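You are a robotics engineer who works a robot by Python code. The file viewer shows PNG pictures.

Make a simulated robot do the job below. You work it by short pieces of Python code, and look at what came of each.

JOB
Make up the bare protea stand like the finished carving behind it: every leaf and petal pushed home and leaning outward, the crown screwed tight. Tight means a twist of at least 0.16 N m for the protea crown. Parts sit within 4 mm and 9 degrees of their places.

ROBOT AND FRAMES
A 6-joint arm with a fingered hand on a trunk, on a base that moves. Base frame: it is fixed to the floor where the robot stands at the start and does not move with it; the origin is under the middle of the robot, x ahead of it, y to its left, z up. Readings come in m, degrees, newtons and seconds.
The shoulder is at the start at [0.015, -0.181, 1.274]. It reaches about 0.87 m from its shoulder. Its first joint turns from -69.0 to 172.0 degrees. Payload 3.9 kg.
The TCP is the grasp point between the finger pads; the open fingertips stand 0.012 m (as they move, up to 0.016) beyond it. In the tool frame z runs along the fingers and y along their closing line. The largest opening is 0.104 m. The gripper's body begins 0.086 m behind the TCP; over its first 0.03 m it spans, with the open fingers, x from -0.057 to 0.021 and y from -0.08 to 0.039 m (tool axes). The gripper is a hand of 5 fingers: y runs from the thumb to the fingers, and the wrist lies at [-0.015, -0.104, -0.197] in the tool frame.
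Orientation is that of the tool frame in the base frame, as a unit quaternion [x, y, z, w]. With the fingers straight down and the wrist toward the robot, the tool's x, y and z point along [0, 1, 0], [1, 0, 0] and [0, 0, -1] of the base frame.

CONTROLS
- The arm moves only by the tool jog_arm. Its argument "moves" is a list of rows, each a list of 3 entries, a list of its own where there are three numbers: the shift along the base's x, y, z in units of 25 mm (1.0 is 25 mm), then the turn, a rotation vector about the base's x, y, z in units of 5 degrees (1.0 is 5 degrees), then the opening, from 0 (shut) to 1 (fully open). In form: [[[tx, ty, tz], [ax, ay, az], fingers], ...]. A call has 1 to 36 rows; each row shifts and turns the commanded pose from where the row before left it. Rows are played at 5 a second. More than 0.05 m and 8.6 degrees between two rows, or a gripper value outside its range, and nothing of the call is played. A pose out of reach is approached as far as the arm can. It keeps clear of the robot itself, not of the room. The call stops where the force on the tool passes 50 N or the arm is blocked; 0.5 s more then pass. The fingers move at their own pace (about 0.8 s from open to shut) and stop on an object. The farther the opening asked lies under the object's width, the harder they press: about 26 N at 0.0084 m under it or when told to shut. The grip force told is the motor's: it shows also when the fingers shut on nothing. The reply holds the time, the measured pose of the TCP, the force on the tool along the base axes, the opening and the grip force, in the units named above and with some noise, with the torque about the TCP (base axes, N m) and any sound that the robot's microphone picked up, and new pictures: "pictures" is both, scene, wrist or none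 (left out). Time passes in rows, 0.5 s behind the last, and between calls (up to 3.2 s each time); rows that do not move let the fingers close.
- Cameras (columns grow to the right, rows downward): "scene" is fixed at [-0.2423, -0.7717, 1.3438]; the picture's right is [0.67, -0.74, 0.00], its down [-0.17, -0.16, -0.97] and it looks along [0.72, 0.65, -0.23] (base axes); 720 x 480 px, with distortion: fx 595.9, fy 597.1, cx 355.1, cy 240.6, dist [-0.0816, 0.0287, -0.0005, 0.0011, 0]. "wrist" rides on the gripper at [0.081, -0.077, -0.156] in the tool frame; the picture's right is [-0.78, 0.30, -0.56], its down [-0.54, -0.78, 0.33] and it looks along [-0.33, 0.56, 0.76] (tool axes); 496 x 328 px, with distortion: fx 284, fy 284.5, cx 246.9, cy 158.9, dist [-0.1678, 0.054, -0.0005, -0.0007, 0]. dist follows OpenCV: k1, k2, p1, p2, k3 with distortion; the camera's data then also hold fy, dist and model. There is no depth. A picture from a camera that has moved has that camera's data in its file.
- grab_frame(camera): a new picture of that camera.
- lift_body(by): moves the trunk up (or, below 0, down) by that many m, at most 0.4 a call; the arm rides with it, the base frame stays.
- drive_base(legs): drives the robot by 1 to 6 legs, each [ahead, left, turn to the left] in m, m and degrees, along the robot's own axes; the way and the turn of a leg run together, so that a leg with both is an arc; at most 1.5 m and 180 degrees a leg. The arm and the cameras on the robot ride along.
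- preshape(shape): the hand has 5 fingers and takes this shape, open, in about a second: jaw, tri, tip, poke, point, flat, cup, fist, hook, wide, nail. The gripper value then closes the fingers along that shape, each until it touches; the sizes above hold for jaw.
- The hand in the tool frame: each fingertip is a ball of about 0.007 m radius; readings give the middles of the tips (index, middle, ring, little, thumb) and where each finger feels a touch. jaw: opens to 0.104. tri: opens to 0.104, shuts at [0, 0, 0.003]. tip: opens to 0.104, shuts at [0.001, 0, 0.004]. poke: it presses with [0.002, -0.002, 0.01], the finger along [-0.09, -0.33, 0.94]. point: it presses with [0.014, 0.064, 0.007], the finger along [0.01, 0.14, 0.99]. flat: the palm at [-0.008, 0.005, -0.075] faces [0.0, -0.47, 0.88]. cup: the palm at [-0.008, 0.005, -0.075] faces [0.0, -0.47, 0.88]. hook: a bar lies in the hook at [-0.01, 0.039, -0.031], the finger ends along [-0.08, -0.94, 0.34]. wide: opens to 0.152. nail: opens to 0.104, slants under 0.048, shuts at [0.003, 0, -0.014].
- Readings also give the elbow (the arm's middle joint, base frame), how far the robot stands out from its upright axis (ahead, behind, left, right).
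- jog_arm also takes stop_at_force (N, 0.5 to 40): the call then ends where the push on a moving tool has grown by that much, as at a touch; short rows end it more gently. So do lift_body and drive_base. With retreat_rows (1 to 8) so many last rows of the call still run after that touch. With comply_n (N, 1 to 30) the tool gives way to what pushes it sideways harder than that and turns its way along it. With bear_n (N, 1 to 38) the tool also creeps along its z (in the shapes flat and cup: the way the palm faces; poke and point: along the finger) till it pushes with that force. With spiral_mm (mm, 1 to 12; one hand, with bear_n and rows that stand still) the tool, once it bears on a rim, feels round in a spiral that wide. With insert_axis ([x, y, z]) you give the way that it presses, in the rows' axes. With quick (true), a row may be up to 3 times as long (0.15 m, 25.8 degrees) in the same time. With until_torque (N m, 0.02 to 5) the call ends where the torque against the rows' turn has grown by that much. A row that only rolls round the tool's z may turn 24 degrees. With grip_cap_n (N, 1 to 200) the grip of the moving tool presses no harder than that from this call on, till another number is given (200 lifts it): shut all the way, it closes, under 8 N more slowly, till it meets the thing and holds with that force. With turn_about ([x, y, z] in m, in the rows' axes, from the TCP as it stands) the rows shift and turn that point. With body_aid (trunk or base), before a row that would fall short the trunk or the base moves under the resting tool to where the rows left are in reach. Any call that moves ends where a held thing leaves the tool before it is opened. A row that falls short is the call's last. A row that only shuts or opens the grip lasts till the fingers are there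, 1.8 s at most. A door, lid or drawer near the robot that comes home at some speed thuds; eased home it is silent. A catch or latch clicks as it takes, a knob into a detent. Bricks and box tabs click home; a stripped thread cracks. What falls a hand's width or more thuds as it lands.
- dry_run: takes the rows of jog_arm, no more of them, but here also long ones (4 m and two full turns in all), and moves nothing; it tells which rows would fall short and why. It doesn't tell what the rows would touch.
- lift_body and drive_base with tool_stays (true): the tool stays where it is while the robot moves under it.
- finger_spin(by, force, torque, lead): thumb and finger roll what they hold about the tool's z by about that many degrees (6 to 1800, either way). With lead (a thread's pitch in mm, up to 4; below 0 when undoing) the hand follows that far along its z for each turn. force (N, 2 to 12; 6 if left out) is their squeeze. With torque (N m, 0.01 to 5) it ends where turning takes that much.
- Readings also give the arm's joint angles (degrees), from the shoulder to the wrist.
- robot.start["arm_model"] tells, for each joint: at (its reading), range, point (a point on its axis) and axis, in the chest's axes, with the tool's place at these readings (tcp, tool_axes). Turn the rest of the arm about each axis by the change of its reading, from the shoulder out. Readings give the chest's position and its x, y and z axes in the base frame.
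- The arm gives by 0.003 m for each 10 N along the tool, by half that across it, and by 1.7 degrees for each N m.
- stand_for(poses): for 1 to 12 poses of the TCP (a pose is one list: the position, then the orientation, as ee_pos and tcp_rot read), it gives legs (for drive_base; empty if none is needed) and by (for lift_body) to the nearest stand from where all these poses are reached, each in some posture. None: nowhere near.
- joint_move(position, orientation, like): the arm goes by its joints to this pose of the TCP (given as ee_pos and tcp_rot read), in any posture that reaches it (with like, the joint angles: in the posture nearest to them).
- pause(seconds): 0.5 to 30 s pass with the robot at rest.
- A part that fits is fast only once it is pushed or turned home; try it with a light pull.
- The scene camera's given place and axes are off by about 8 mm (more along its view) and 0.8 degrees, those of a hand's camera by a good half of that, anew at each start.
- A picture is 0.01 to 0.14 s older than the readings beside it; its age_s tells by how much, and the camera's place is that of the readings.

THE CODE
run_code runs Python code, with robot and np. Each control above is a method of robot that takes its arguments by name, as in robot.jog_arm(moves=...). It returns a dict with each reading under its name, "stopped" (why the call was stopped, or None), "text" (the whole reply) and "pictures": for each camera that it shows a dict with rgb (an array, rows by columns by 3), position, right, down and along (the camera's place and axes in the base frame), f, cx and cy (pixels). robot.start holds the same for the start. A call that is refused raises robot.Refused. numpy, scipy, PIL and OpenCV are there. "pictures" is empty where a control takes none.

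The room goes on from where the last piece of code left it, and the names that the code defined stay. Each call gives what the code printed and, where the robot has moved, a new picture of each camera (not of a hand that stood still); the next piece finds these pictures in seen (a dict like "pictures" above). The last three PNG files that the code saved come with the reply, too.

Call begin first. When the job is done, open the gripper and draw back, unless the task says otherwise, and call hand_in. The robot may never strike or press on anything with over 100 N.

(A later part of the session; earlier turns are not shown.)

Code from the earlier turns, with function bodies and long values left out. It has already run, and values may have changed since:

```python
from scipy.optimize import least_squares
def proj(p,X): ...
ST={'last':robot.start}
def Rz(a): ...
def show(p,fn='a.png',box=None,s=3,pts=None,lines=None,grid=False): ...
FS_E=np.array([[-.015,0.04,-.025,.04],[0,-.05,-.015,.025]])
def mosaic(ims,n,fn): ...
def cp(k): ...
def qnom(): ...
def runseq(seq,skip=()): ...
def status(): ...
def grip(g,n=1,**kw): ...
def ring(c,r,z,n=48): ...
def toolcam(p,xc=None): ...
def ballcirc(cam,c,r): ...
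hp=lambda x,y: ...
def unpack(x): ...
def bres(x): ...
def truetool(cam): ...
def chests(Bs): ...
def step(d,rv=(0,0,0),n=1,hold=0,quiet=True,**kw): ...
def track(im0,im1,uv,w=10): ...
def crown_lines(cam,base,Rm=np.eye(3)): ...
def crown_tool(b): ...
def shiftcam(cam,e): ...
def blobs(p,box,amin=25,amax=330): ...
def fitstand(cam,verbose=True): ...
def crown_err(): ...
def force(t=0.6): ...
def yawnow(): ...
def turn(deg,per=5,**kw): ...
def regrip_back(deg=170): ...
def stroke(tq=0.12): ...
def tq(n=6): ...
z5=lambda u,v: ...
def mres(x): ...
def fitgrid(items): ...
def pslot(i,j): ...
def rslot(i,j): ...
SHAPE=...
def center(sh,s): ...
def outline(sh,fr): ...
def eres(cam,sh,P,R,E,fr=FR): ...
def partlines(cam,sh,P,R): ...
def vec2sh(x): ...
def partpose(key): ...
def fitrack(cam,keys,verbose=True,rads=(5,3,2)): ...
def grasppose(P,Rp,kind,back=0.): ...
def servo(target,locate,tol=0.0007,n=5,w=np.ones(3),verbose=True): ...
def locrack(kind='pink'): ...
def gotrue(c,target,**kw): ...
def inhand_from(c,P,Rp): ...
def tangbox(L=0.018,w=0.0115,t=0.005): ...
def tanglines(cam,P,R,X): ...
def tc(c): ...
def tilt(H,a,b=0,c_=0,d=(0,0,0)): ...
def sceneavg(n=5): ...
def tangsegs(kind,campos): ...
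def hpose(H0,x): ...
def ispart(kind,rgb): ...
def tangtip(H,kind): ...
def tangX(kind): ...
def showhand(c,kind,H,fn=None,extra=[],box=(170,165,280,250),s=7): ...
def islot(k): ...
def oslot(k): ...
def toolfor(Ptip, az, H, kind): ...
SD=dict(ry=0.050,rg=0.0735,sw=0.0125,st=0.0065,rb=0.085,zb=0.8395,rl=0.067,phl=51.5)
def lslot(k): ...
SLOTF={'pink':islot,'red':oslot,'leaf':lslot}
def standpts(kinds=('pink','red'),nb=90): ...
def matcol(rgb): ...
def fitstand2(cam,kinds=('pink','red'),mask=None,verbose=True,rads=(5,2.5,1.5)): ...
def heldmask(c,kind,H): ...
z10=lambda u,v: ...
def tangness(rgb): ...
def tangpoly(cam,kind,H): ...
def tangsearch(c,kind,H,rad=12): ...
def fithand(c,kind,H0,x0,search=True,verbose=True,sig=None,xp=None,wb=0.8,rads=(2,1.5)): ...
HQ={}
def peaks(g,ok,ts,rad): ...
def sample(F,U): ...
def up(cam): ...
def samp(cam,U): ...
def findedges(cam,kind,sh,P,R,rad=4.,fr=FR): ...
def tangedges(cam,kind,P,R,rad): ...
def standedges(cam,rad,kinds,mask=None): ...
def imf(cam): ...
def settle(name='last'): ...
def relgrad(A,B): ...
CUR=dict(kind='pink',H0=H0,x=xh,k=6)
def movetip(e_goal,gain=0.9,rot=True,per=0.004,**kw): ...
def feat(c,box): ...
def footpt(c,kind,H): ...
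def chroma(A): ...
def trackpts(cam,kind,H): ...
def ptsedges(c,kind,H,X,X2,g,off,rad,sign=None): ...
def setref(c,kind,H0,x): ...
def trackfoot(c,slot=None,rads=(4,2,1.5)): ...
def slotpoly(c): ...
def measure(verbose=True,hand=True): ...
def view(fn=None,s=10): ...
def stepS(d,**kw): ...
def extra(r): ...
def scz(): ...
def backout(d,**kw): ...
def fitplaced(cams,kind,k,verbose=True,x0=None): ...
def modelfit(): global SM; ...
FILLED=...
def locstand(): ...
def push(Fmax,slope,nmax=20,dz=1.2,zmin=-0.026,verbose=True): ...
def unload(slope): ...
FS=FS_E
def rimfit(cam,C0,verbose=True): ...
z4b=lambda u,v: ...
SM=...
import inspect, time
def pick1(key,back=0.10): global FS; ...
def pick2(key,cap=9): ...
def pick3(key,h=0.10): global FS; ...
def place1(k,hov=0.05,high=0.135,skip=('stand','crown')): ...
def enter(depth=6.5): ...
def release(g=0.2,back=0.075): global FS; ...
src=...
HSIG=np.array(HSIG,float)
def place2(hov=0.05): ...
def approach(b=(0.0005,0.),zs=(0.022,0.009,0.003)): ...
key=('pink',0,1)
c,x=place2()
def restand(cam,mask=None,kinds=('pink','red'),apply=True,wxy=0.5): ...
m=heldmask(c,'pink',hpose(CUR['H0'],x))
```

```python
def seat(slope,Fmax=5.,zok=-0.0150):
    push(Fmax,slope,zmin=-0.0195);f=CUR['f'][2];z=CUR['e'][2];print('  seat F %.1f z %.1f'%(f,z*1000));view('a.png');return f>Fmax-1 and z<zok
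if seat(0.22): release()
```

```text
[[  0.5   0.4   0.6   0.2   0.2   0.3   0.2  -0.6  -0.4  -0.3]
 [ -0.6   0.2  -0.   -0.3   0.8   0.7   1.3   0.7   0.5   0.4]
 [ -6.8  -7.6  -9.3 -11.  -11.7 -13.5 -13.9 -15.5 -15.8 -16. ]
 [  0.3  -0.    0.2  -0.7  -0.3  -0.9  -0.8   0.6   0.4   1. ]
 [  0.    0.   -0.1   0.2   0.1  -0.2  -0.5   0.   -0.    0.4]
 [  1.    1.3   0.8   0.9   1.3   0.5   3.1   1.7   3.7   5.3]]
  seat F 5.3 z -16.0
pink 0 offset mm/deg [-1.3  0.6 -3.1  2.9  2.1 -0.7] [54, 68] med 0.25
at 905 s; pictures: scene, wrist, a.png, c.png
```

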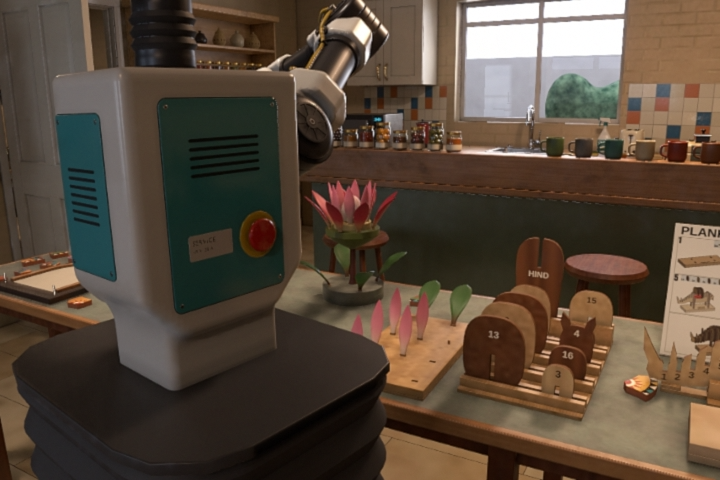

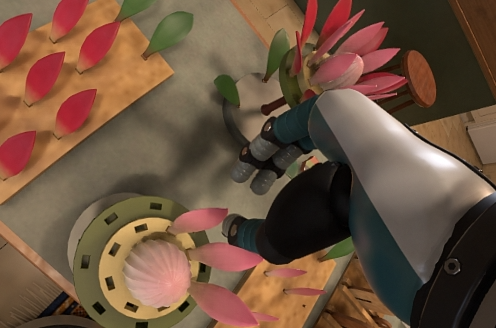

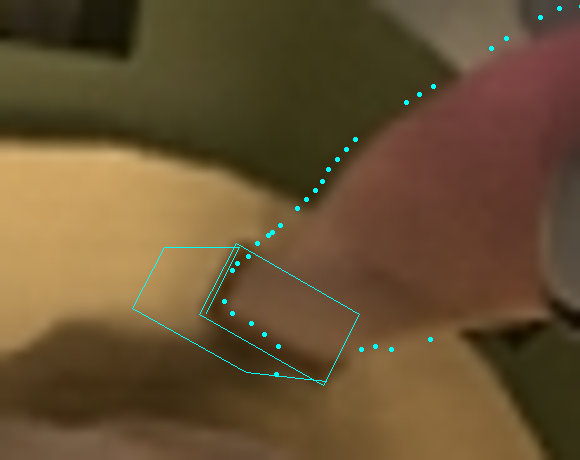

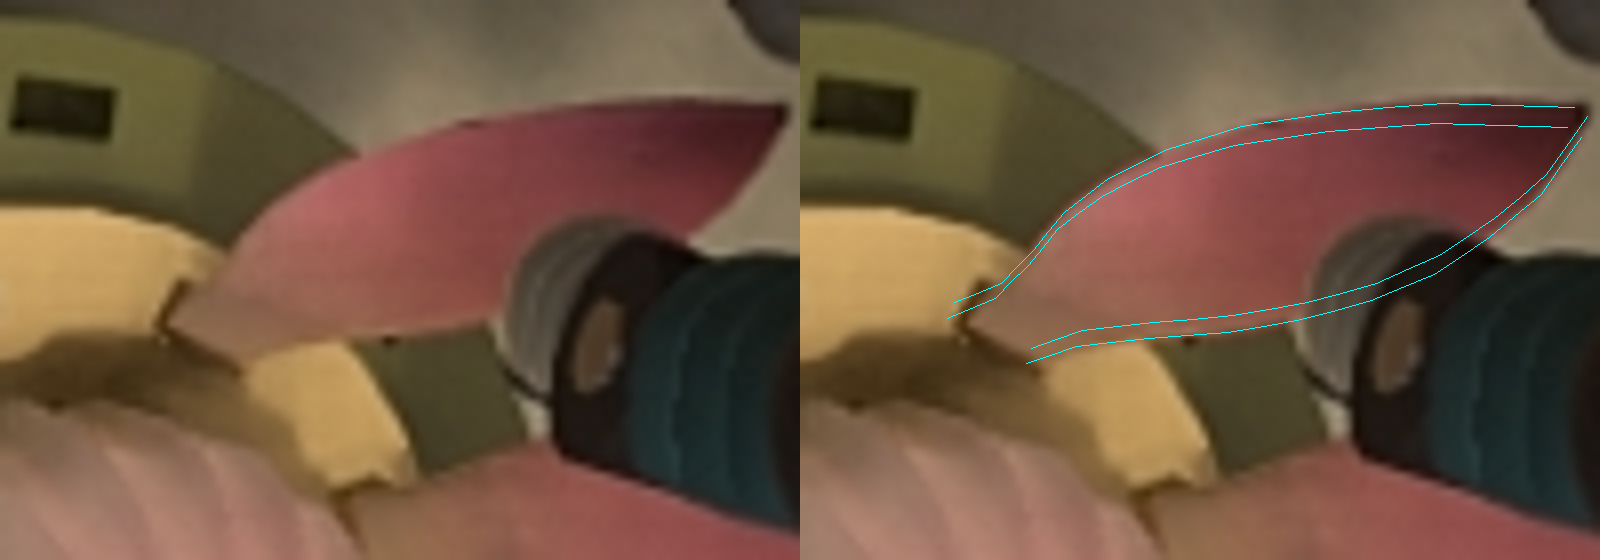

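```python
def insert(c,x,slope,b=(0.0005,0.)):
    kind=CUR['kind'];assert HQ['q']>0.45 and HQ['nt']>=8,'poor tang fit'
    restand(c,heldmask(c,kind,hpose(CUR['H0'],x)),wxy=0.3)
    CUR['x']=x;setref(c,kind,CUR['H0'],x)
    if not approach(b): view('b.png');return False
    i1=view();ok=enter();mosaic([i1,view()],2,'b.png')
    if not ok: print('not in');return False
    if not seat(slope): print('not seated');return False
    release();return True
backout(0.04)
key=('pink',1,1);c=pick1(key);c=pick2(key);c=pick3(key);pl=place1(1);c,x=place2();print(insert(c,x,0.22))
```

```text
sc49 [ -31.  127.    0.  101. -100.   39.  -92.] [ 0.1  -0.26 62.05  1.19] m20 sv0.072 cl0.071
route clearance 0.054 [('lift', 1.3), ('xy', [0.1, -0.26]), ('turn', 62.05), ('lift', 1.19)]
  left over [-0.0036 -0.0046 -0.0021] 0.8
t914 p [ 0.695  -0.0629  0.9842] F [0.1, 0.5, 0.2] T [0.04, -0.07, -0.04] gap 0.0211 gf 0.1 J [-18.8, 126.2, 0.0, 96.7, -85.8, 49.7, -109.1] 
rack fit [72, 86, 81, 81, 75] [-1.  -0.  -0.2] [-0.12 -0.02  0.04] rms 0.46
   err mm [1.1 1.  0.5] deg [-0.   0.2  0.2]
rack fit [74, 86, 78, 80, 74] [-1.1 -0.1 -0.3] [-0.11 -0.04  0.03] rms 0.48
rack fit [59, 84, 70, 81, 56] [-2.2 -0.6  0.3] [-0.2   0.01  0.11] rms 0.49
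rack fit [65, 60, 42, 77, 55] [-1.6  0.  -0. ] [-0.13 -0.04  0.05] rms 0.59
   err mm [0.6 0.5 0.5] deg [ 0.1 -0.  -0.3]
rack fit [64, 65, 22, 78, 79] [-1.7  0.1 -0.2] [-0.11 -0.04 -0.  ] rms 0.65
gap 0.0006 gf 9.1 F [0.0, 0.13, 0.17]
H0 [ 0.4 -4.3 59.7] tip [ 0.4 -1.  77.9]
lift None [-0.6, -1.2, 0.5] []
hand fit [-0.5 -0.6 -0.  -0.7 -0.4  0.2] q 0.27 tang 11/11 blade 14/48 tip [-1.  -0.8 78.2]
  sc45 [-29. 120.   0.  81. -41.  40. 150.] [-0.06  0.07 60.81  1.27] m19 sv0.067 cl0.184
route clearance 0.047 [('lift', 1.27), ('xy', [-0.06, 0.07]), ('turn', 60.81), ('lift', 1.27)]
  left over [0.0013 0.0029 0.0001] 0.2
t947 p [0.5669 0.2821 1.228 ] F [-0.8, -1.0, 0.2] T [-0.01, 0.0, 0.01] gap 0.0021 gf 8.8 J [-15.2, 127.3, 0.0, 73.7, -36.7, 59.3, 150.2] 
hand fit [ 1.9  0.7 -0.2 -0.5 -0.4  0.3] q 0.67 tang 17/17 blade 11/42 tip [ 0.8 -4.  78.1]
stand fit [58 62  0 60 82  0] [ 0.2 -1.6 -0.5] [-0.01 -0.03 -0.01] med 0.12
hand fit [ 2.1  0.8 -0.1 -0.6 -0.4  0.2] q 0.63 tang 16/17 blade 12/40 tip [ 0.9 -4.2 78.1]
stand shift mm/deg [0.72 0.87 0.6  0.03]
  ref points [ 8 25 10 15]
 tip(r,t,z) [ 0.4  0.  49.4] rot [0.4 0.6 0.1] F [0.  0.  0.1] | foot [-0.1  0.1] 0.97 [ 7 25  9 15] | stand (219, 225)
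 tip(r,t,z) [ 2.6  0.4 22.1] rot [ 0.4 -1.3  0.3] F [0.8 0.  0. ] | foot [ 1.1 -1.5] 0.69 [ 3 25  7  5] | stand (191, 202)
 tip(r,t,z) [ 0.1  0.4 10. ] rot [ 0.5 -1.2  0.2] F [ 0.2 -0.   0.4] | foot [ 1.2 -1.4] 0.67 [ 4 25  7  3] | stand (178, 187)
 tip(r,t,z) [ 0.6 -0.1  2.8] rot [ 0.7 -1.1  0.1] F [ 0.4  0.2 -0.1] | foot [ 1.  -1.4] 0.60 [ 2 23  8  2] | stand (171, 180)
  enter: None []
 tip(r,t,z) [ 1.  -0.1 -7.1] rot [ 0.7 -1.1  0.1] F [-0.6  0.3  0. ] | foot [0. 0.] 1.00 [ 2 23  8  2] | stand (159, 167)
[[  0.8   0.4  -0.2  -0.3  -0.3   0.3   0.1   0.3   0.2   0.3   0.9   0.9]
 [  0.1   0.2  -0.1   0.2   0.2   0.3   0.7  -0.5  -0.3   0.    0.1   0.4]
 [ -8.3  -9.7 -10.3 -11.6 -11.5 -12.8 -15.4 -15.6 -16.4 -16.6 -17.  -18.1]
 [ -0.1  -0.2  -0.1   0.1  -0.2  -0.1   0.    0.2   0.4   0.8   0.5   1. ]
 [ -0.3  -0.1   0.3   0.    0.4   0.1   0.1   0.   -0.1   0.1   0.3  -0. ]
 [ -0.1  -0.1  -0.2   0.1   0.1  -0.3  -0.1  -0.    1.8   3.2   4.4   6.3]]
  seat F 6.3 z -18.1
pink 1 offset mm/deg [-0.2  0.3  0.3  1.2  0.6  0.2] [35, 55] med 0.14
True
at 986 s; pictures: scene, wrist, b.png, a.png, c.png
```

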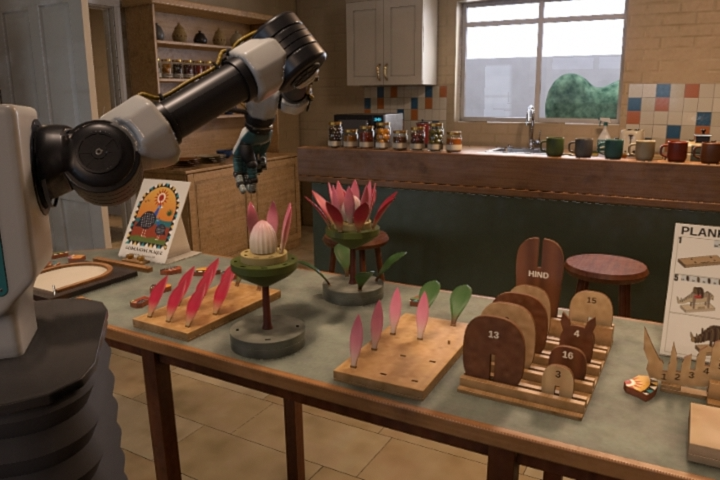

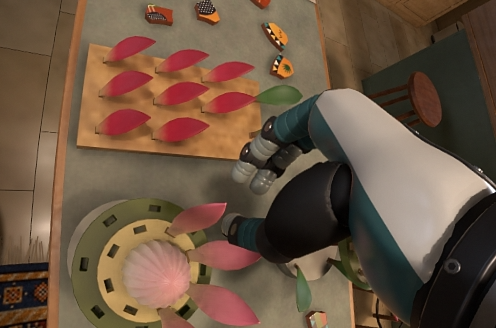

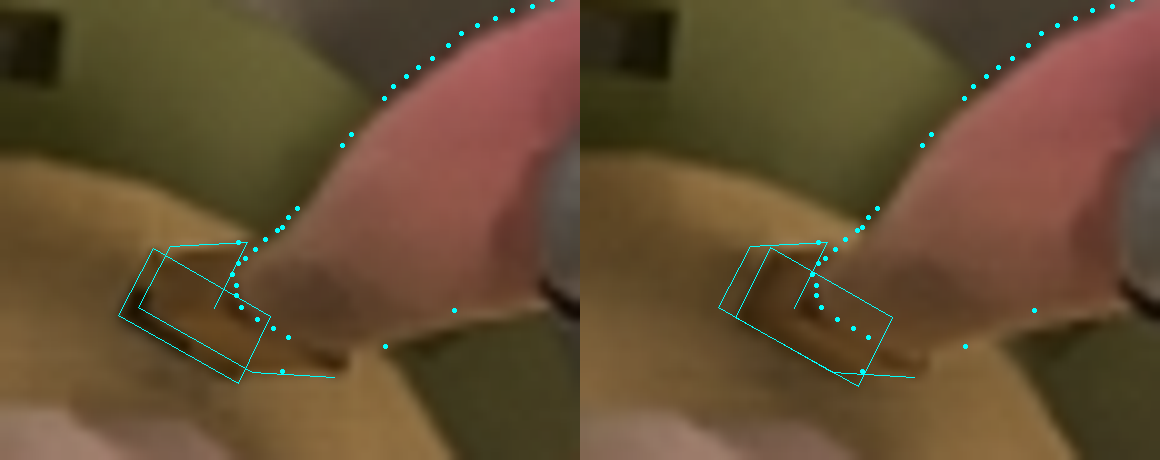

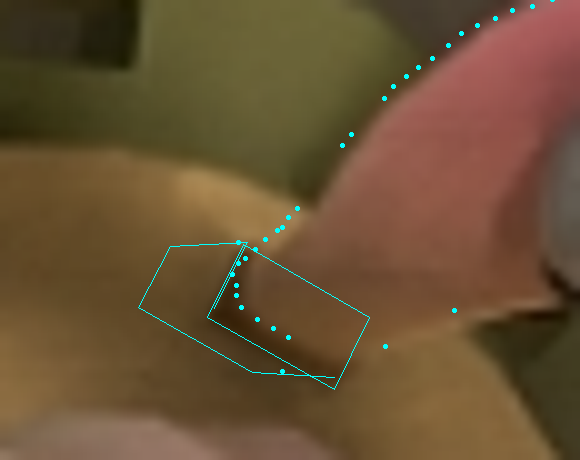

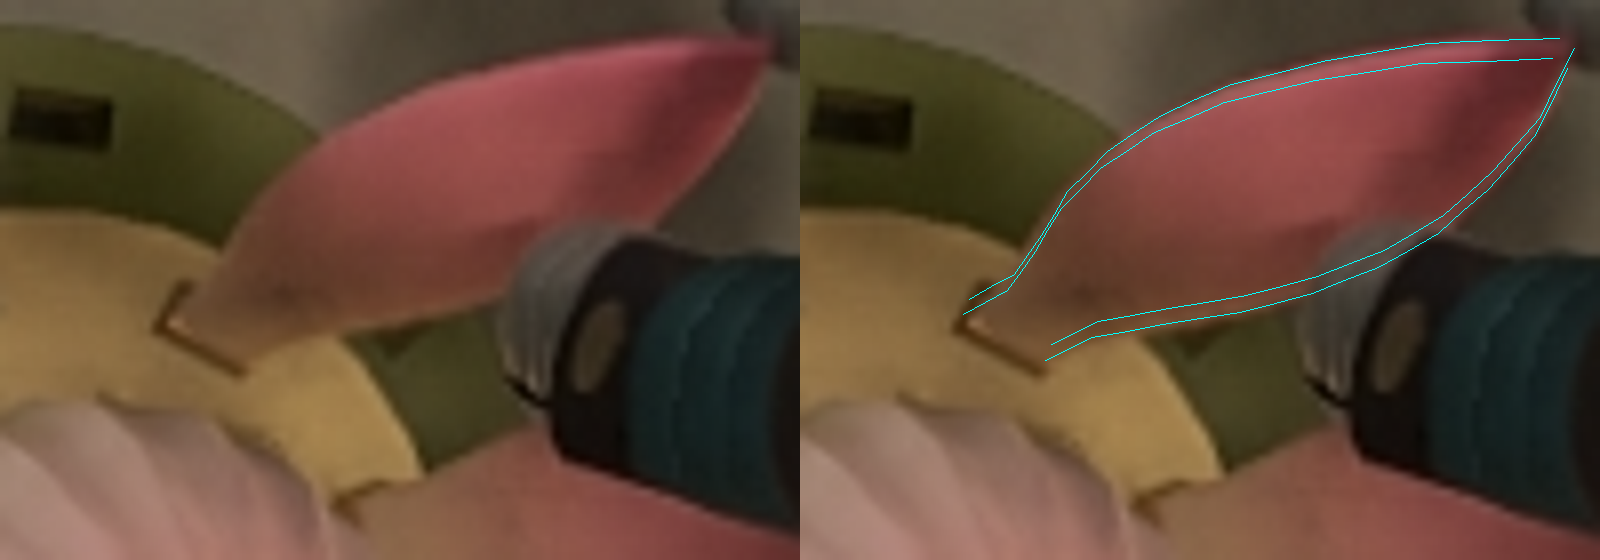

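```python
backout(0.04)
key=('pink',2,1);c=pick1(key);c=pick2(key);c=pick3(key);pl=place1(2);c,x=place2();print(insert(c,x,0.22))
```

```text
sc47 [ -21.  123.    0.   89.  -80.   41. -130.] [ 0.09 -0.14 50.54  1.11] m20 sv0.072 cl0.071
route clearance 0.048 [('lift', 1.27), ('xy', [0.09, -0.14]), ('turn', 50.54), ('lift', 1.11)]
  left over [ 0.0026  0.0039 -0.0011] 0.5
t1007 p [ 0.7862 -0.04    0.9814] F [1.3, 0.4, -0.7] T [-0.02, 0.01, 0.01] gap 0.0204 gf 0.0 J [-13.8, 126.1, 0.0, 79.3, -65.1, 50.0, -146.2] 
rack fit [75, 82, 73] [-3.3  0.4  1.1] [-0.05 -0.05  0.05] rms 0.48
   err mm [2.5 1.7 2.1] deg [-0.2 -0.3 -0.2]
rack fit [72, 82, 78] [-2.1  1.2  1.6] [-0.01 -0.02  0.02] rms 0.43
   err mm [ 0.3 -0.7  0.3] deg [-0.  -0.3 -0.3]
rack fit [72, 80, 75] [-2.   1.2  1.5] [-0.01 -0.02  0.02] rms 0.42
rack fit [67, 80, 60] [-2.7  0.2 -0.1] [-0.02 -0.02  0.05] rms 0.53
rack fit [61, 65, 47] [-2.1 -0.7  0.8] [ 0.02 -0.26  0.04] rms 0.69
   err mm [-1.3 -0.7 -1.1] deg [-0.4  0.4  0.2]
rack fit [58, 67, 44] [-1.5 -1.6  0.9] [-0.01 -0.08  0.01] rms 0.58
   err mm [-0.4 -0.1  0.2] deg [-0.2  0.2  0.2]
rack fit [57, 68, 27] [-1.5 -1.7  0.5] [-0.   -0.06 -0.  ] rms 0.55
gap 0.0014 gf 8.7 F [0.14, -0.02, -0.3]
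H0 [-0.3 -5.7 60. ] tip [-0.3 -2.5 78.2]
lift None [-0.5, 0.4, 0.5] []
hand fit [-0.7 -0.1 -0.3 -0.4 -0.1  0.1] q 0.28 tang 15/17 blade 24/46 tip [-0.9 -1.7 78.4]
  sc48 [-23. 118.   0.  85. -37.  48. 128.] [ 0.05 -0.13 82.74  1.25] m20 sv0.070 cl0.193
route clearance 0.050 [('lift', 1.25), ('xy', [0.05, -0.13]), ('turn', 82.74), ('lift', 1.25)]
  left over [ 0.0046  0.002  -0.0031] 0.3
t1042 p [0.5233 0.2796 1.2276] F [0.5, -0.3, 0.0] T [0.01, -0.02, -0.01] gap 0.0009 gf 9.1 J [-15.2, 127.3, 0.0, 74.4, -28.6, 65.8, 126.8] 
hand fit [-1.2  0.6 -0.1 -0.5 -0.1  0. ] q 0.65 tang 14/17 blade 15/37 tip [-0.1 -1.1 78.3]
stand fit [52 54  0 48 74  0] [ 2.3 -0.4 -1. ] [ 0.   -0.02  0.  ] med 0.10
hand fit [-1.2  0.8 -0.3 -0.6 -0.1  0.1] q 0.55 tang 16/17 blade 18/38 tip [ 0.1 -1.1 78.3]
stand shift mm/deg [-1.73  2.03 -0.58  0.07]
  ref points [ 8 26  8 15]
 tip(r,t,z) [ 0.3  0.4 49.4] rot [ 0.5 -0.2  0. ] F [-0.2 -0.  -0.1] | foot [-0.1  0. ] 0.95 [ 7 26  8 13] | stand (203, 208)
 tip(r,t,z) [ 0.1  1.  22.8] rot [ 0.7 -0.4  0. ] F [-0.2 -0.  -0.1] | foot [-0.2  0.1] 0.75 [ 8 24  6  5] | stand (178, 188)
 tip(r,t,z) [ 0.4 -0.2  9.4] rot [ 0.7 -0.2 -0. ] F [-0.1  0.1 -0.1] | foot [-0.2  0.1] 0.63 [ 7 20  6  3] | stand (171, 181)
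 tip(r,t,z) [1.2 0.3 2.4] rot [ 0.7 -0.2 -0.1] F [-0.2 -0.   0. ] | foot [-0.2  0.1] 0.68 [ 7 23  6  3] | stand (162, 172)
 tip(r,t,z) [ 1.7 -2.2  2.8] rot [-1.7 -1.   0.3] F [-0.2  0.1  0.2] | foot [1.7 0.1] 0.63 [ 6 22  4  4] | stand (167, 172)
 tip(r,t,z) [-0.2 -1.7  2.7] rot [-1.7 -0.2  0.3] F [-0.4 -0.2 -0.2] | foot [1.8 1.3] 0.58 [ 5 21  5  2] | stand (167, 177)
 tip(r,t,z) [-0.1 -0.   3.2] rot [-1.6  0.3  0.2] F [ 0.   0.1 -0.3] | foot [1.5 1.6] 0.51 [ 4 20  3  2] | stand (160, 169)
  enter: None []
 tip(r,t,z) [-0.9 -0.1 -7.2] rot [-1.5  0.3  0.2] F [ 0.1 -0.1 -0. ] | foot [0. 0.] 1.00 [ 4 20  3  2] | stand (150, 160)
[[ -0.5  -0.6  -0.7  -0.8  -0.6  -0.8  -1.   -0.6  -0.8  -0.4  -0.5]
 [  0.1   0.2   0.1  -0.7  -0.4  -0.2  -0.1   0.   -0.   -0.   -0.2]
 [ -7.5  -8.1  -9.8 -11.5 -12.5 -13.7 -15.4 -16.  -16.2 -16.7 -16.9]
 [ -0.1   0.1   0.1  -0.2  -0.    0.1  -0.1  -0.    0.5  -0.1   0.3]
 [  0.3   0.3  -0.1  -0.   -0.4   0.2  -0.2  -0.1  -0.4  -0.2  -0.5]
 [  0.   -0.2   0.1  -0.2   0.3   0.2   0.3   1.2   2.6   4.7   6.4]]
  seat F 6.4 z -16.9
pink 2 offset mm/deg [-0.4  0.5  1.9 -0.3  0.5  0.5] [47, 53] med 0.17
True
at 1082 s; pictures: scene, wrist, b.png, a.png, c.png
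```

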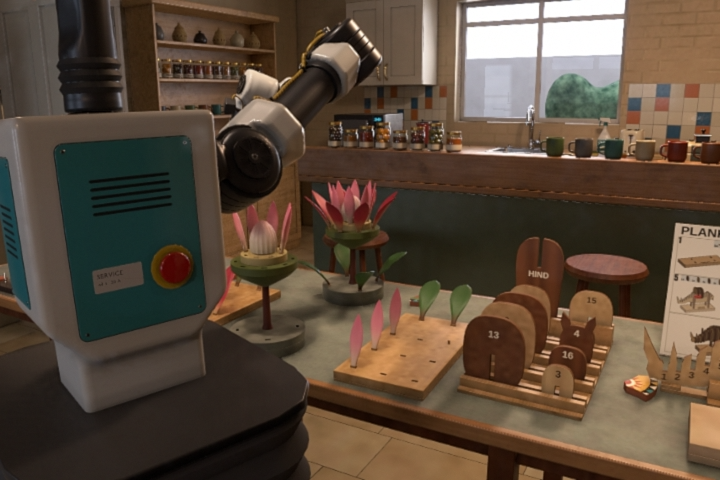

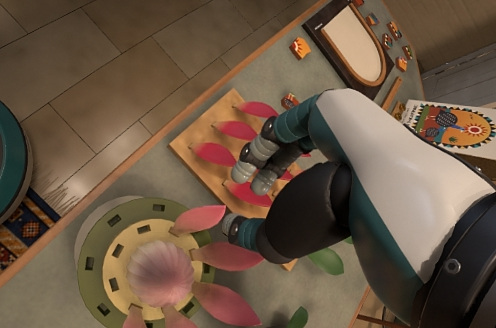

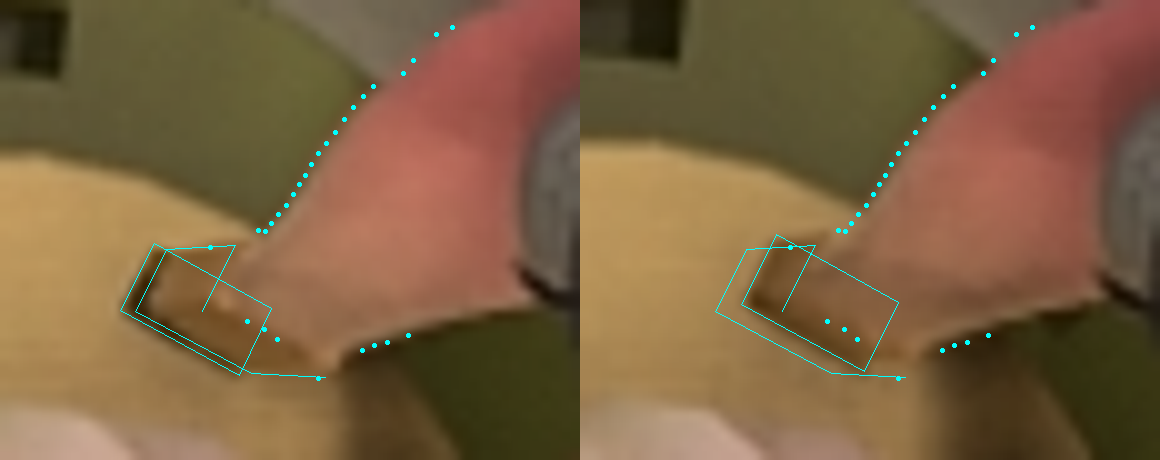

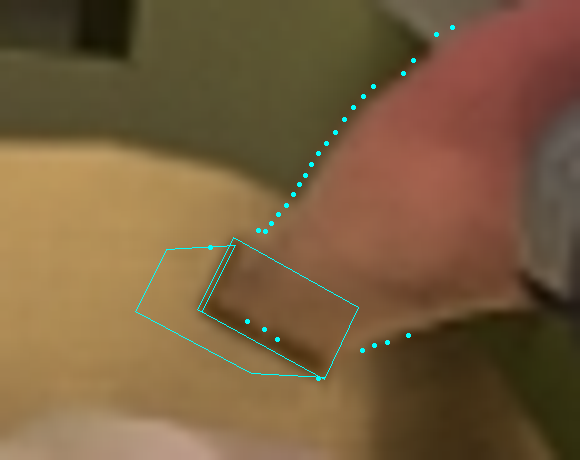

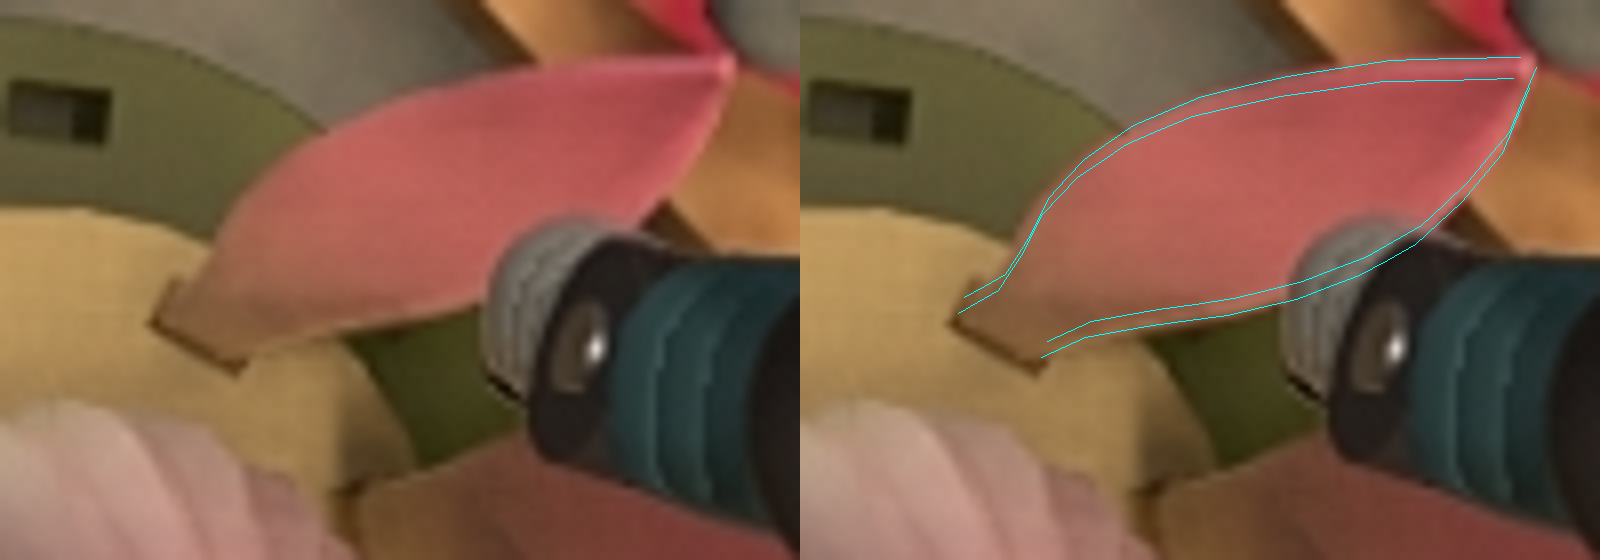

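```python
backout(0.04)
key=('pink',0,0);c=pick1(key);c=pick2(key);c=pick3(key);pl=place1(3);c,x=place2();print(insert(c,x,0.22))
```

```text
sc49 [ -30.  124.    0.   94.  -92.   40. -103.] [-0.05 -0.24 63.35  1.17] m23 sv0.072 cl0.133
route clearance 0.046 [('lift', 1.26), ('xy', [-0.05, -0.24]), ('turn', 63.35), ('lift', 1.17)]
  left over [ 0.      0.0085 -0.0023] 0.6
t1100 p [ 0.5899 -0.0211  0.9828] F [0.7, 0.4, -0.1] T [0.02, -0.04, 0.01] gap 0.0214 gf 0.2 J [-21.7, 127.4, 0.0, 86.8, -77.8, 48.2, -119.1] 
rack fit [84, 79, 84] [-0.  -0.1 -1.1] [-0.1   0.02  0.1 ] rms 0.51
   err mm [-1.7 -1.4  1.6] deg [-0.2  0.1  0. ]
rack fit [84, 86, 84] [-0.5 -0.4  0.6] [-0.29  0.01  0.1 ] rms 0.46
   err mm [-0.5  0.3 -0.1] deg [-0.   0.1  0. ]
rack fit [85, 85, 83] [-0.3 -0.3  0.4] [-0.31  0.01  0.11] rms 0.48
rack fit [78, 60, 84] [ 0.3 -0.4 -0.6] [-0.31  0.01  0.04] rms 0.56
rack fit [49, 59, 73] [ 1.1 -2.   0.4] [-0.31  0.    0.13] rms 0.57
   err mm [ 0.3 -0.8 -0.4] deg [-0.   0.2  0.1]
rack fit [33, 73, 72] [ 3.6 -2.5 -1.2] [-0.13  0.01  0.04] rms 0.67
gap 0.0002 gf 8.8 F [-0.37, 0.45, -0.22]
H0 [-0.4 -7.7 59.5] tip [-0.4 -4.5 77.7]
lift None [-0.4, -0.8, 0.2] []
hand fit [-1.9 -1.5  0.  -0.3  0.1 -0. ] q 0.30 tang 15/15 blade 26/44 tip [-2.6 -2.  77.7]
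  sc49 [-29. 117.   0.  73. -28.  70.  81.] [ 0.02 -0.18 89.68  1.26] m21 sv0.074 cl0.211
route clearance 0.055 [('lift', 1.26), ('xy', [0.02, -0.18]), ('turn', 89.68), ('lift', 1.26)]
  left over [-0.0024 -0.0008 -0.0008] 0.5
t1132 p [0.4937 0.2445 1.2288] F [-0.3, 0.2, 0.7] T [-0.03, 0.01, -0.03] gap 0.0001 gf 9.2 J [-23.0, 127.6, 0.0, 60.4, -21.3, 89.6, 82.7] 
hand fit [-2.1 -0.1 -0.2  0.3  0.3 -0.1] q 0.64 tang 14/16 blade 32/41 tip [-0.2 -1.5 77.7]
stand fit [47 48  0 36 65  0] [ 2.3 -0.8  0.1] [-0.   -0.02  0.01] med 0.13
hand fit [-1.5  0.8  0.   0.3  0.3 -0.1] q 0.41 tang 8/9 blade 27/40 tip [ 0.9 -2.4 77.7]
Traceback (most recent call last):
  File "code110", line 3, in <module>
    key=('pink',0,0);c=pick1(key);c=pick2(key);c=pick3(key);pl=place1(3);c,x=place2();print(insert(c,x,0.22))
                                                                                            ~~~~~~^^^^^^^^^^
  File "code108", line 3, in insert
    kind=CUR['kind'];assert HQ['q']>0.45 and HQ['nt']>=8,'poor tang fit'
                            ^^^^^^^^^^^^^^^^^^^^^^^^^^^^
AssertionError: poor tang fit
at 1137 s; pictures: scene, wrist, b.png, a.png
```

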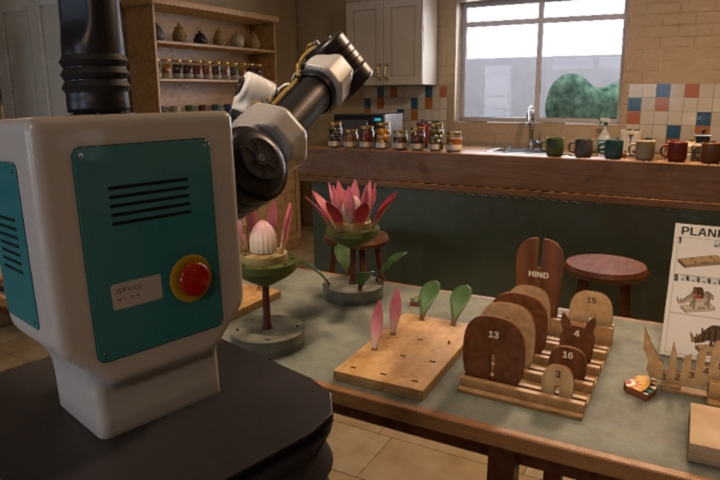

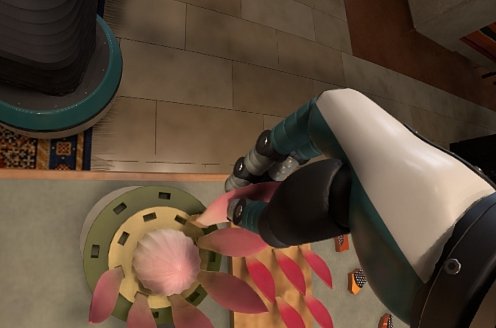

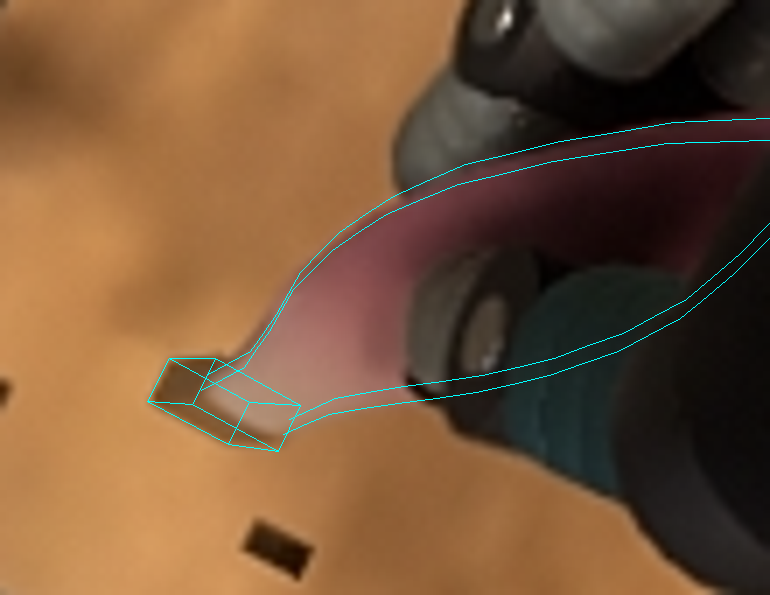

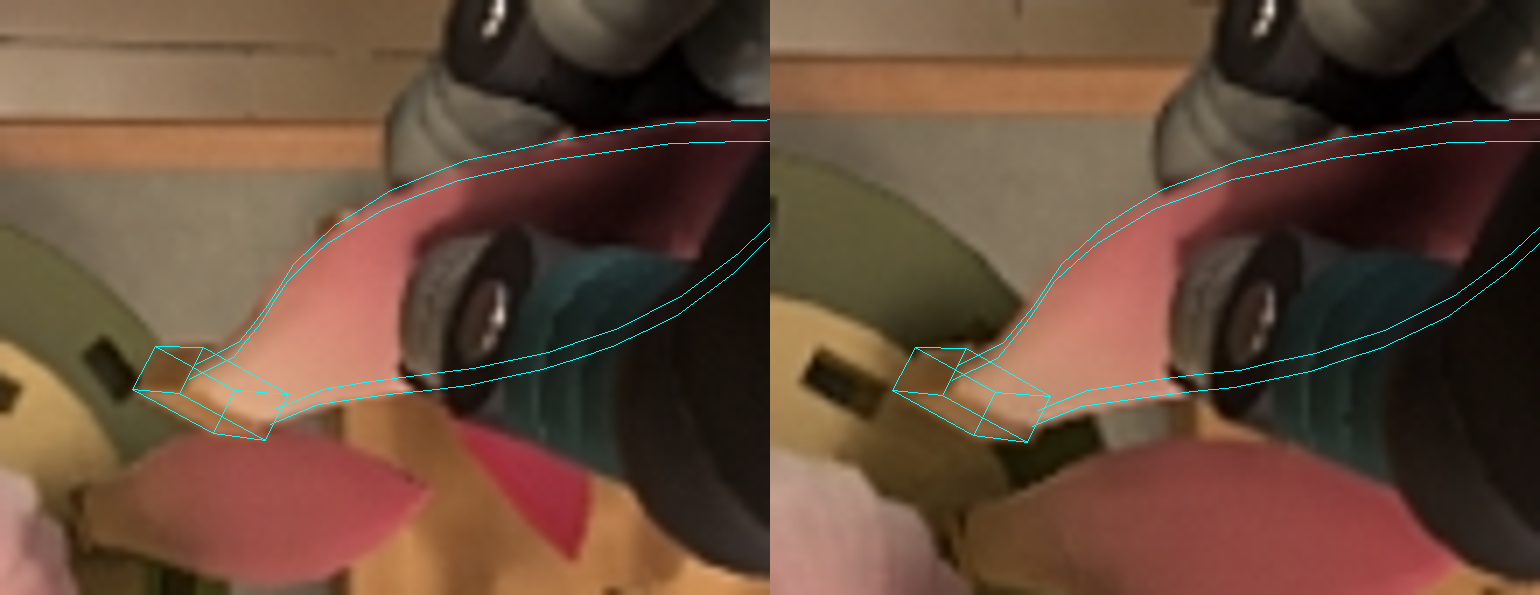

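```python
def insert(c,x,slope,b=(0.0005,0.)):
    kind=CUR['kind'];assert HQ['q']>0.3 and HQ['nt']>=7,'poor tang fit'
    restand(c,heldmask(c,kind,hpose(CUR['H0'],x)),wxy=0.3)
    CUR['x']=x;setref(c,kind,CUR['H0'],x)
    if not approach(b): view('b.png');return False
    i1=view();ok=enter();mosaic([i1,view()],2,'b.png')
    if not ok: print('not in');return False
    if not seat(slope): print('not seated');return False
    release();return True
print(insert(c,x,0.22))
```

```text
stand shift mm/deg [-0.76 -0.3  -1.14 -0.13]
  ref points [ 7 29 10  7]
 tip(r,t,z) [-0.1  1.5 51.4] rot [ 0.6  0.7 -0.7] F [-0.2  0.3  0.1] | foot [0. 0.] 0.94 [ 6 29 10  5] | stand (159, 167)
 tip(r,t,z) [ 0.1 -2.2 21.4] rot [-0.3  0.3 -0.3] F [ 0.4 -0.  -0.1] | foot [1.2 0.3] 0.87 [ 7 28  8  3] | stand (148, 155)
 tip(r,t,z) [0.1 0.5 8.8] rot [-0.3  0.4 -0.4] F [ 0.   0.4 -0.4] | foot [0.9 0.3] 0.77 [ 7 26  7  1] | stand (135, 144)
 tip(r,t,z) [ 1.2 -0.2  3.3] rot [-0.1  0.2 -0.4] F [-0.1  0.4 -0.1] | foot [ 1. -0.] 0.70 [ 7 23  7  0] | stand (135, 141)
 tip(r,t,z) [-0.  -0.4  3.4] rot [-0.4  0.  -0.3] F [ 0.1 -0.1  0. ] | foot [ 1. -0.] 0.74 [ 7 24  8  0] | stand (135, 143)
 tip(r,t,z) [ 0.5 -0.4  2.8] rot [-0.2  0.3 -0.3] F [-0.3 -0.1 -0.3] | foot [0.9 0.2] 0.70 [ 6 24  7  0] | stand (131, 139)
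  enter: stopped in row 3: the force on the tool changed by as much as was asked; the commanded pose now lies on the row's line, as far along as the tool got []
 tip(r,t,z) [ 0.3 -0.4  2.9] rot [-0.2  0.3 -0.4] F [-0.5  0.4  0.3] | foot [0. 0.] 1.00 [ 6 24  7  0] | stand (131, 139)
not in
False
at 1147 s; pictures: scene, wrist, b.png
```

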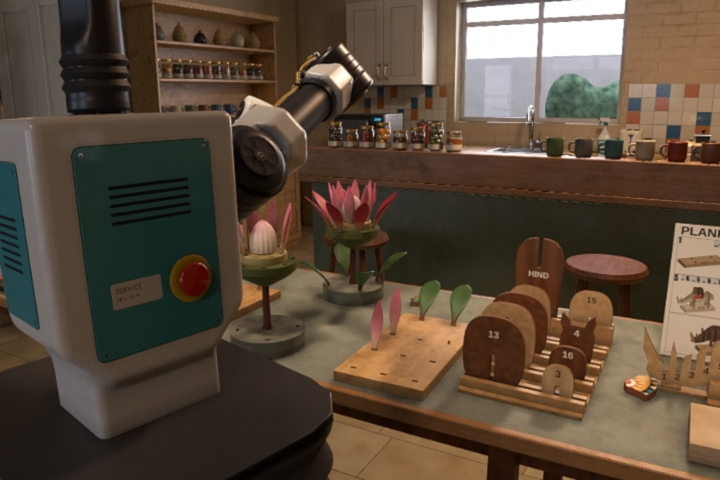

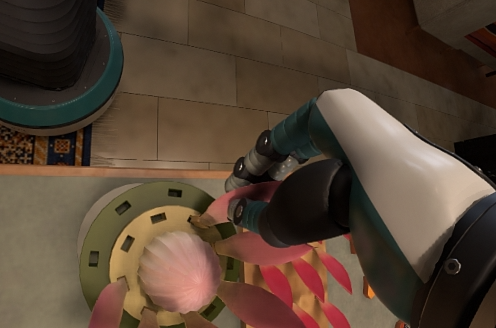

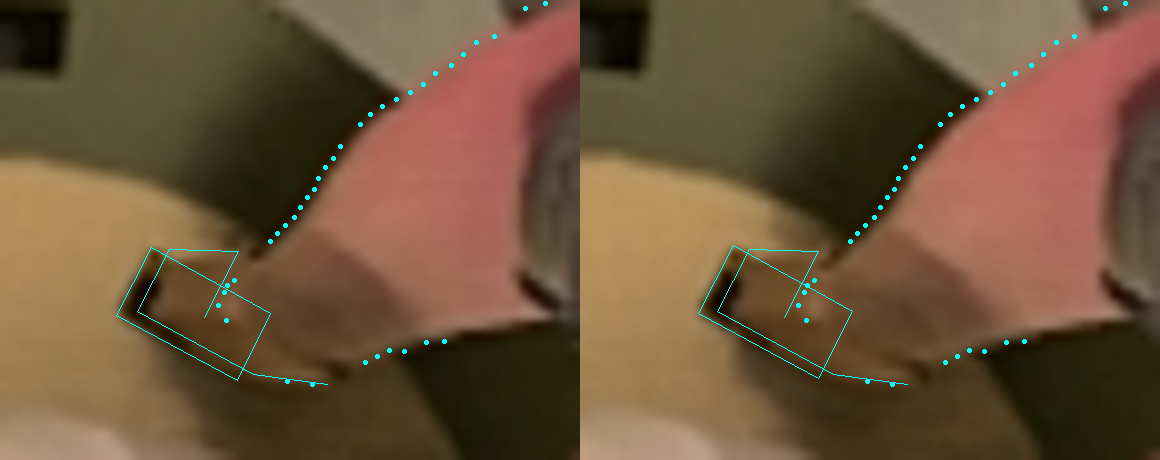

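```python
def enter(depth=6.5,tries=3):
    for i in range(tries):
        d=CUR['e'][2]*1000+depth
        r=stepS([0,0,-d],stop_at_force=2.2);print('  enter:',(r['stopped'] or '')[:18],extra(r));measure(hand=False)
        if CUR['e'][2]<-0.0035: return True
        if CUR['f'][2]>1.0 or not r['stopped']: break
    return False
ok=enter();view('b.png')
if ok and seat(0.22): release()
```

```text
enter: stopped in row 4:  []
 tip(r,t,z) [0.8 0.3 2.7] rot [-0.2  0.3 -0.3] F [-0.3 -0.1 -0.2] | foot [0. 0.] 1.00 [ 6 24  7  0] | stand (131, 139)
  enter: stopped in row 3:  []
 tip(r,t,z) [ 0.5 -0.2  1.8] rot [-0.3  0.3 -0.3] F [-0.1 -0.   0.1] | foot [0. 0.] 1.00 [ 6 24  7  0] | stand (129, 138)
  enter: stopped in row 4:  []
 tip(r,t,z) [1.1 0.1 1.5] rot [-0.3  0.3 -0.3] F [ 0.1 -0.2  0.7] | foot [0. 0.] 1.00 [ 6 24  7  0] | stand (132, 138)
at 1152 s; pictures: scene, wrist, b.png
```

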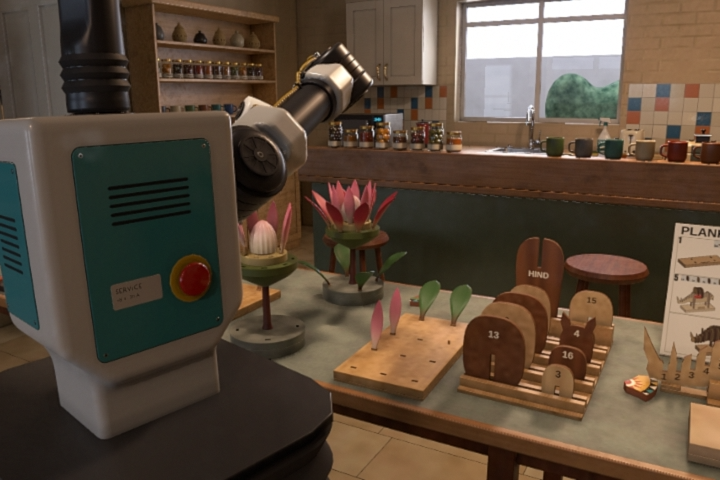

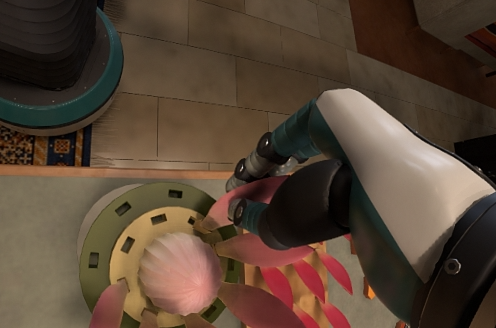

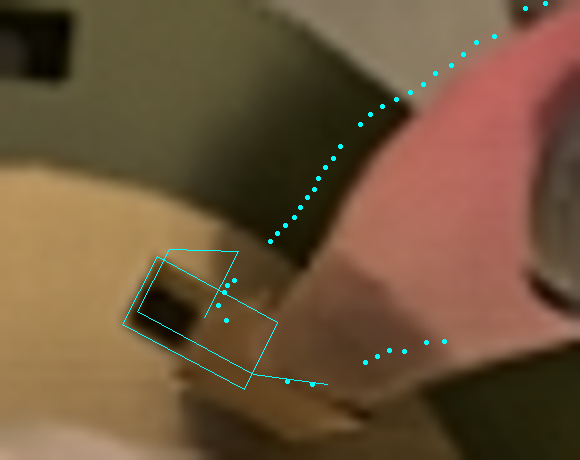

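```python
stepS([0,0,6],per=0.002);stepS([4,0,60],per=0.01)
c=settle('hov');x0=CUR['x'].copy();x0[1]-=5;x0[0]+=2
x=fithand(c,'pink',CUR['H0'],x0,wb=2.5);showhand(c,'pink',hpose(CUR['H0'],x),'a.png');print(ST['last']['fingertips'],ST['last'].get('touch'))
```

```text
hand fit [ 1.3 -2.5 -0.   0.4  0.1  0.1] q 0.49 tang 12/14 blade 26/49 tip [-3.3 -6.1 77.6]
[[0.0087, 0.0064, 0.0042], [-0.0077, 0.0075, 0.0043], [-0.0253, -0.0039, -0.0651], [-0.0373, -0.0058, -0.0698], [-0.0001, -0.0091, 0.0033]] [[0.0077, 0.0015, 0.0037], [-0.0083, 0.0017, 0.0031], None, None, [-0.0002, -0.0022, 0.0042]]
at 1156 s; pictures: scene, wrist, a.png
```

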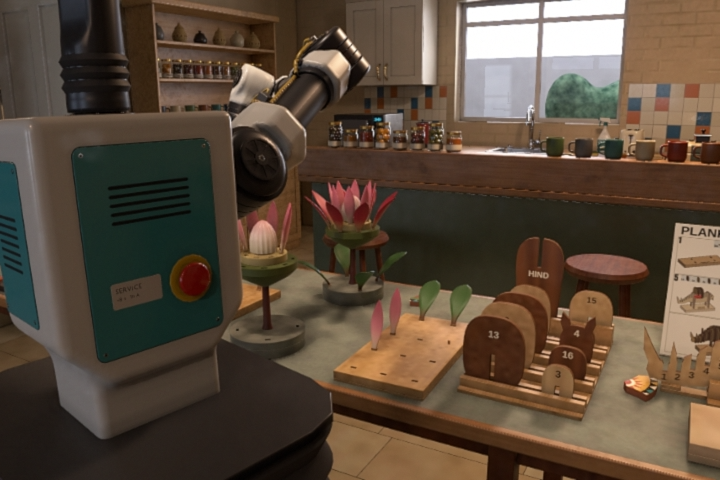

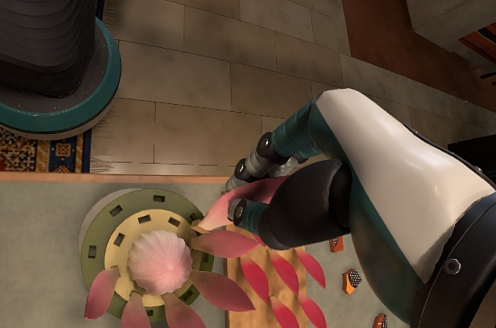

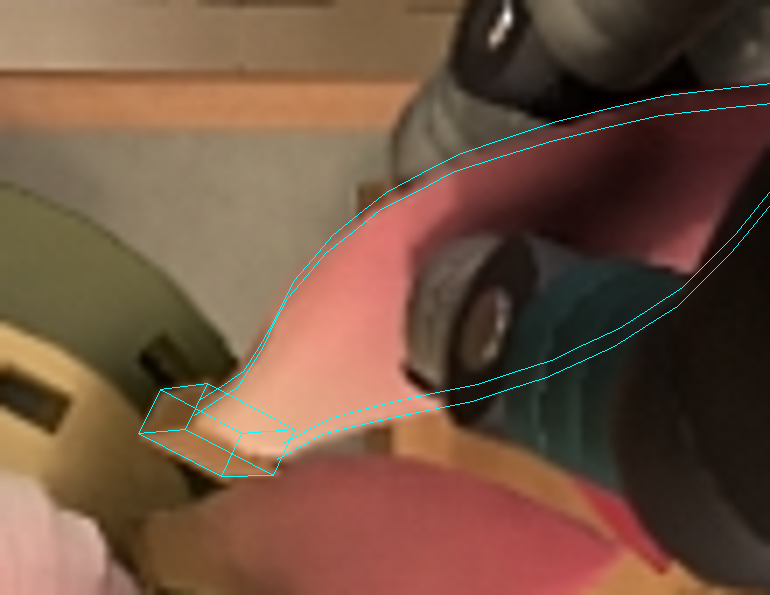

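```python
def deepen(dz):
    kind=CUR['kind'];t=tangtip(hpose(CUR['H0'],CUR['x']),kind);cam=tc(CUR['c'])['position'];d=(t-cam);dn=hpose(CUR['H0'],CUR['x'])[1].apply([0,0,-1.]);d=d/(d@dn)*dz
    CUR['H0']=(CUR['H0'][0]+d,CUR['H0'][1]);print('  deepen',(d*1000).round(1))
def enter(depth=6.5):
    d=CUR['e'][2]*1000+depth
    r=stepS([0,0,-d],stop_at_force=1.8);print('  enter:',(r['stopped'] or '')[:18],extra(r));measure(hand=False)
    return CUR['e'][2]<-0.0035
CUR['x']=x;deepen(0.0018);x=fithand(c,'pink',CUR['H0'],x,wb=2.5)
print(insert(c,x,0.22,b=(0.0002,0.)))
```

```text
deepen [-0.6  0.6  1.7]
hand fit [ 1.4 -2.6  0.   0.6  0.1  0.1] q 0.49 tang 13/14 blade 22/49 tip [-3.8 -5.7 79.3]
stand shift mm/deg [-2.92 -0.28 -0.83  0.07]
  ref points [ 3 27 10  6]
 tip(r,t,z) [ 0.1 -4.  66.1] rot [-2.1  3.  -0. ] F [-0.3  0.   0.1] | foot [-0.2 -0.4] 0.91 [ 3 23 10  6] | stand (176, 184)
 tip(r,t,z) [ 2.5  2.  22.6] rot [ 1.6 -1.1 -0.2] F [-0.1  0.4  0.1] | foot [-1.  -2.3] 0.83 [ 3 25  7  3] | stand (142, 152)
 tip(r,t,z) [1.6 0.6 8.3] rot [ 2.2 -1.6 -0.3] F [-0.1  0.2  0.2] | foot [-1.5 -2.9] 0.76 [ 3 25  6  1] | stand (131, 141)
 tip(r,t,z) [ 0.6 -0.8  2.9] rot [ 0.8 -2.  -0.3] F [ 0.1 -0.   0.4] | foot [-0.  -2.8] 0.67 [ 2 23  6  0] | stand (131, 141)
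 tip(r,t,z) [ 0.7 -0.7  3. ] rot [ 0.9 -2.1 -0.3] F [-0.2 -0.  -0.3] | foot [ 0. -3.] 0.70 [ 1 24  6  1] | stand (131, 142)
 tip(r,t,z) [-0.1  0.3  3.5] rot [ 0.9 -2.  -0.3] F [-0.  -0.2  0. ] | foot [-0.  -2.9] 0.65 [ 1 23  6  0] | stand (132, 140)
  enter:  []
 tip(r,t,z) [-0.5 -0.1 -7.1] rot [ 0.9 -2.1 -0.2] F [-0.1  0.2 -0.4] | foot [0. 0.] 1.00 [ 1 23  6  0] | stand (123, 136)
[[ -0.3  -0.2  -0.6  -0.1  -0.1  -0.4   0.    0.5   0.4  -0.3]
 [  0.4   0.7   0.1   0.6   0.6   0.4  -0.2   0.5   0.4   0.3]
 [ -8.5  -9.2 -10.  -11.9 -11.8 -13.3 -14.8 -16.1 -16.2 -16.7]
 [ -0.1   0.1   0.3   0.1  -0.5   0.1   0.   -0.    0.1   0.7]
 [ -0.1  -0.1   0.4   0.3  -0.3  -0.    0.   -0.3  -0.1   0.1]
 [ -0.6   0.3  -0.1   0.2  -0.    0.2  -0.1   0.4   1.7   5.9]]
  seat F 5.9 z -16.7
pink 3 offset mm/deg [-0.9  0.4  0.9  3.3  1.   0.4] [58, 60] med 0.15
True
at 1188 s; pictures: scene, wrist, b.png, a.png, c.png
```

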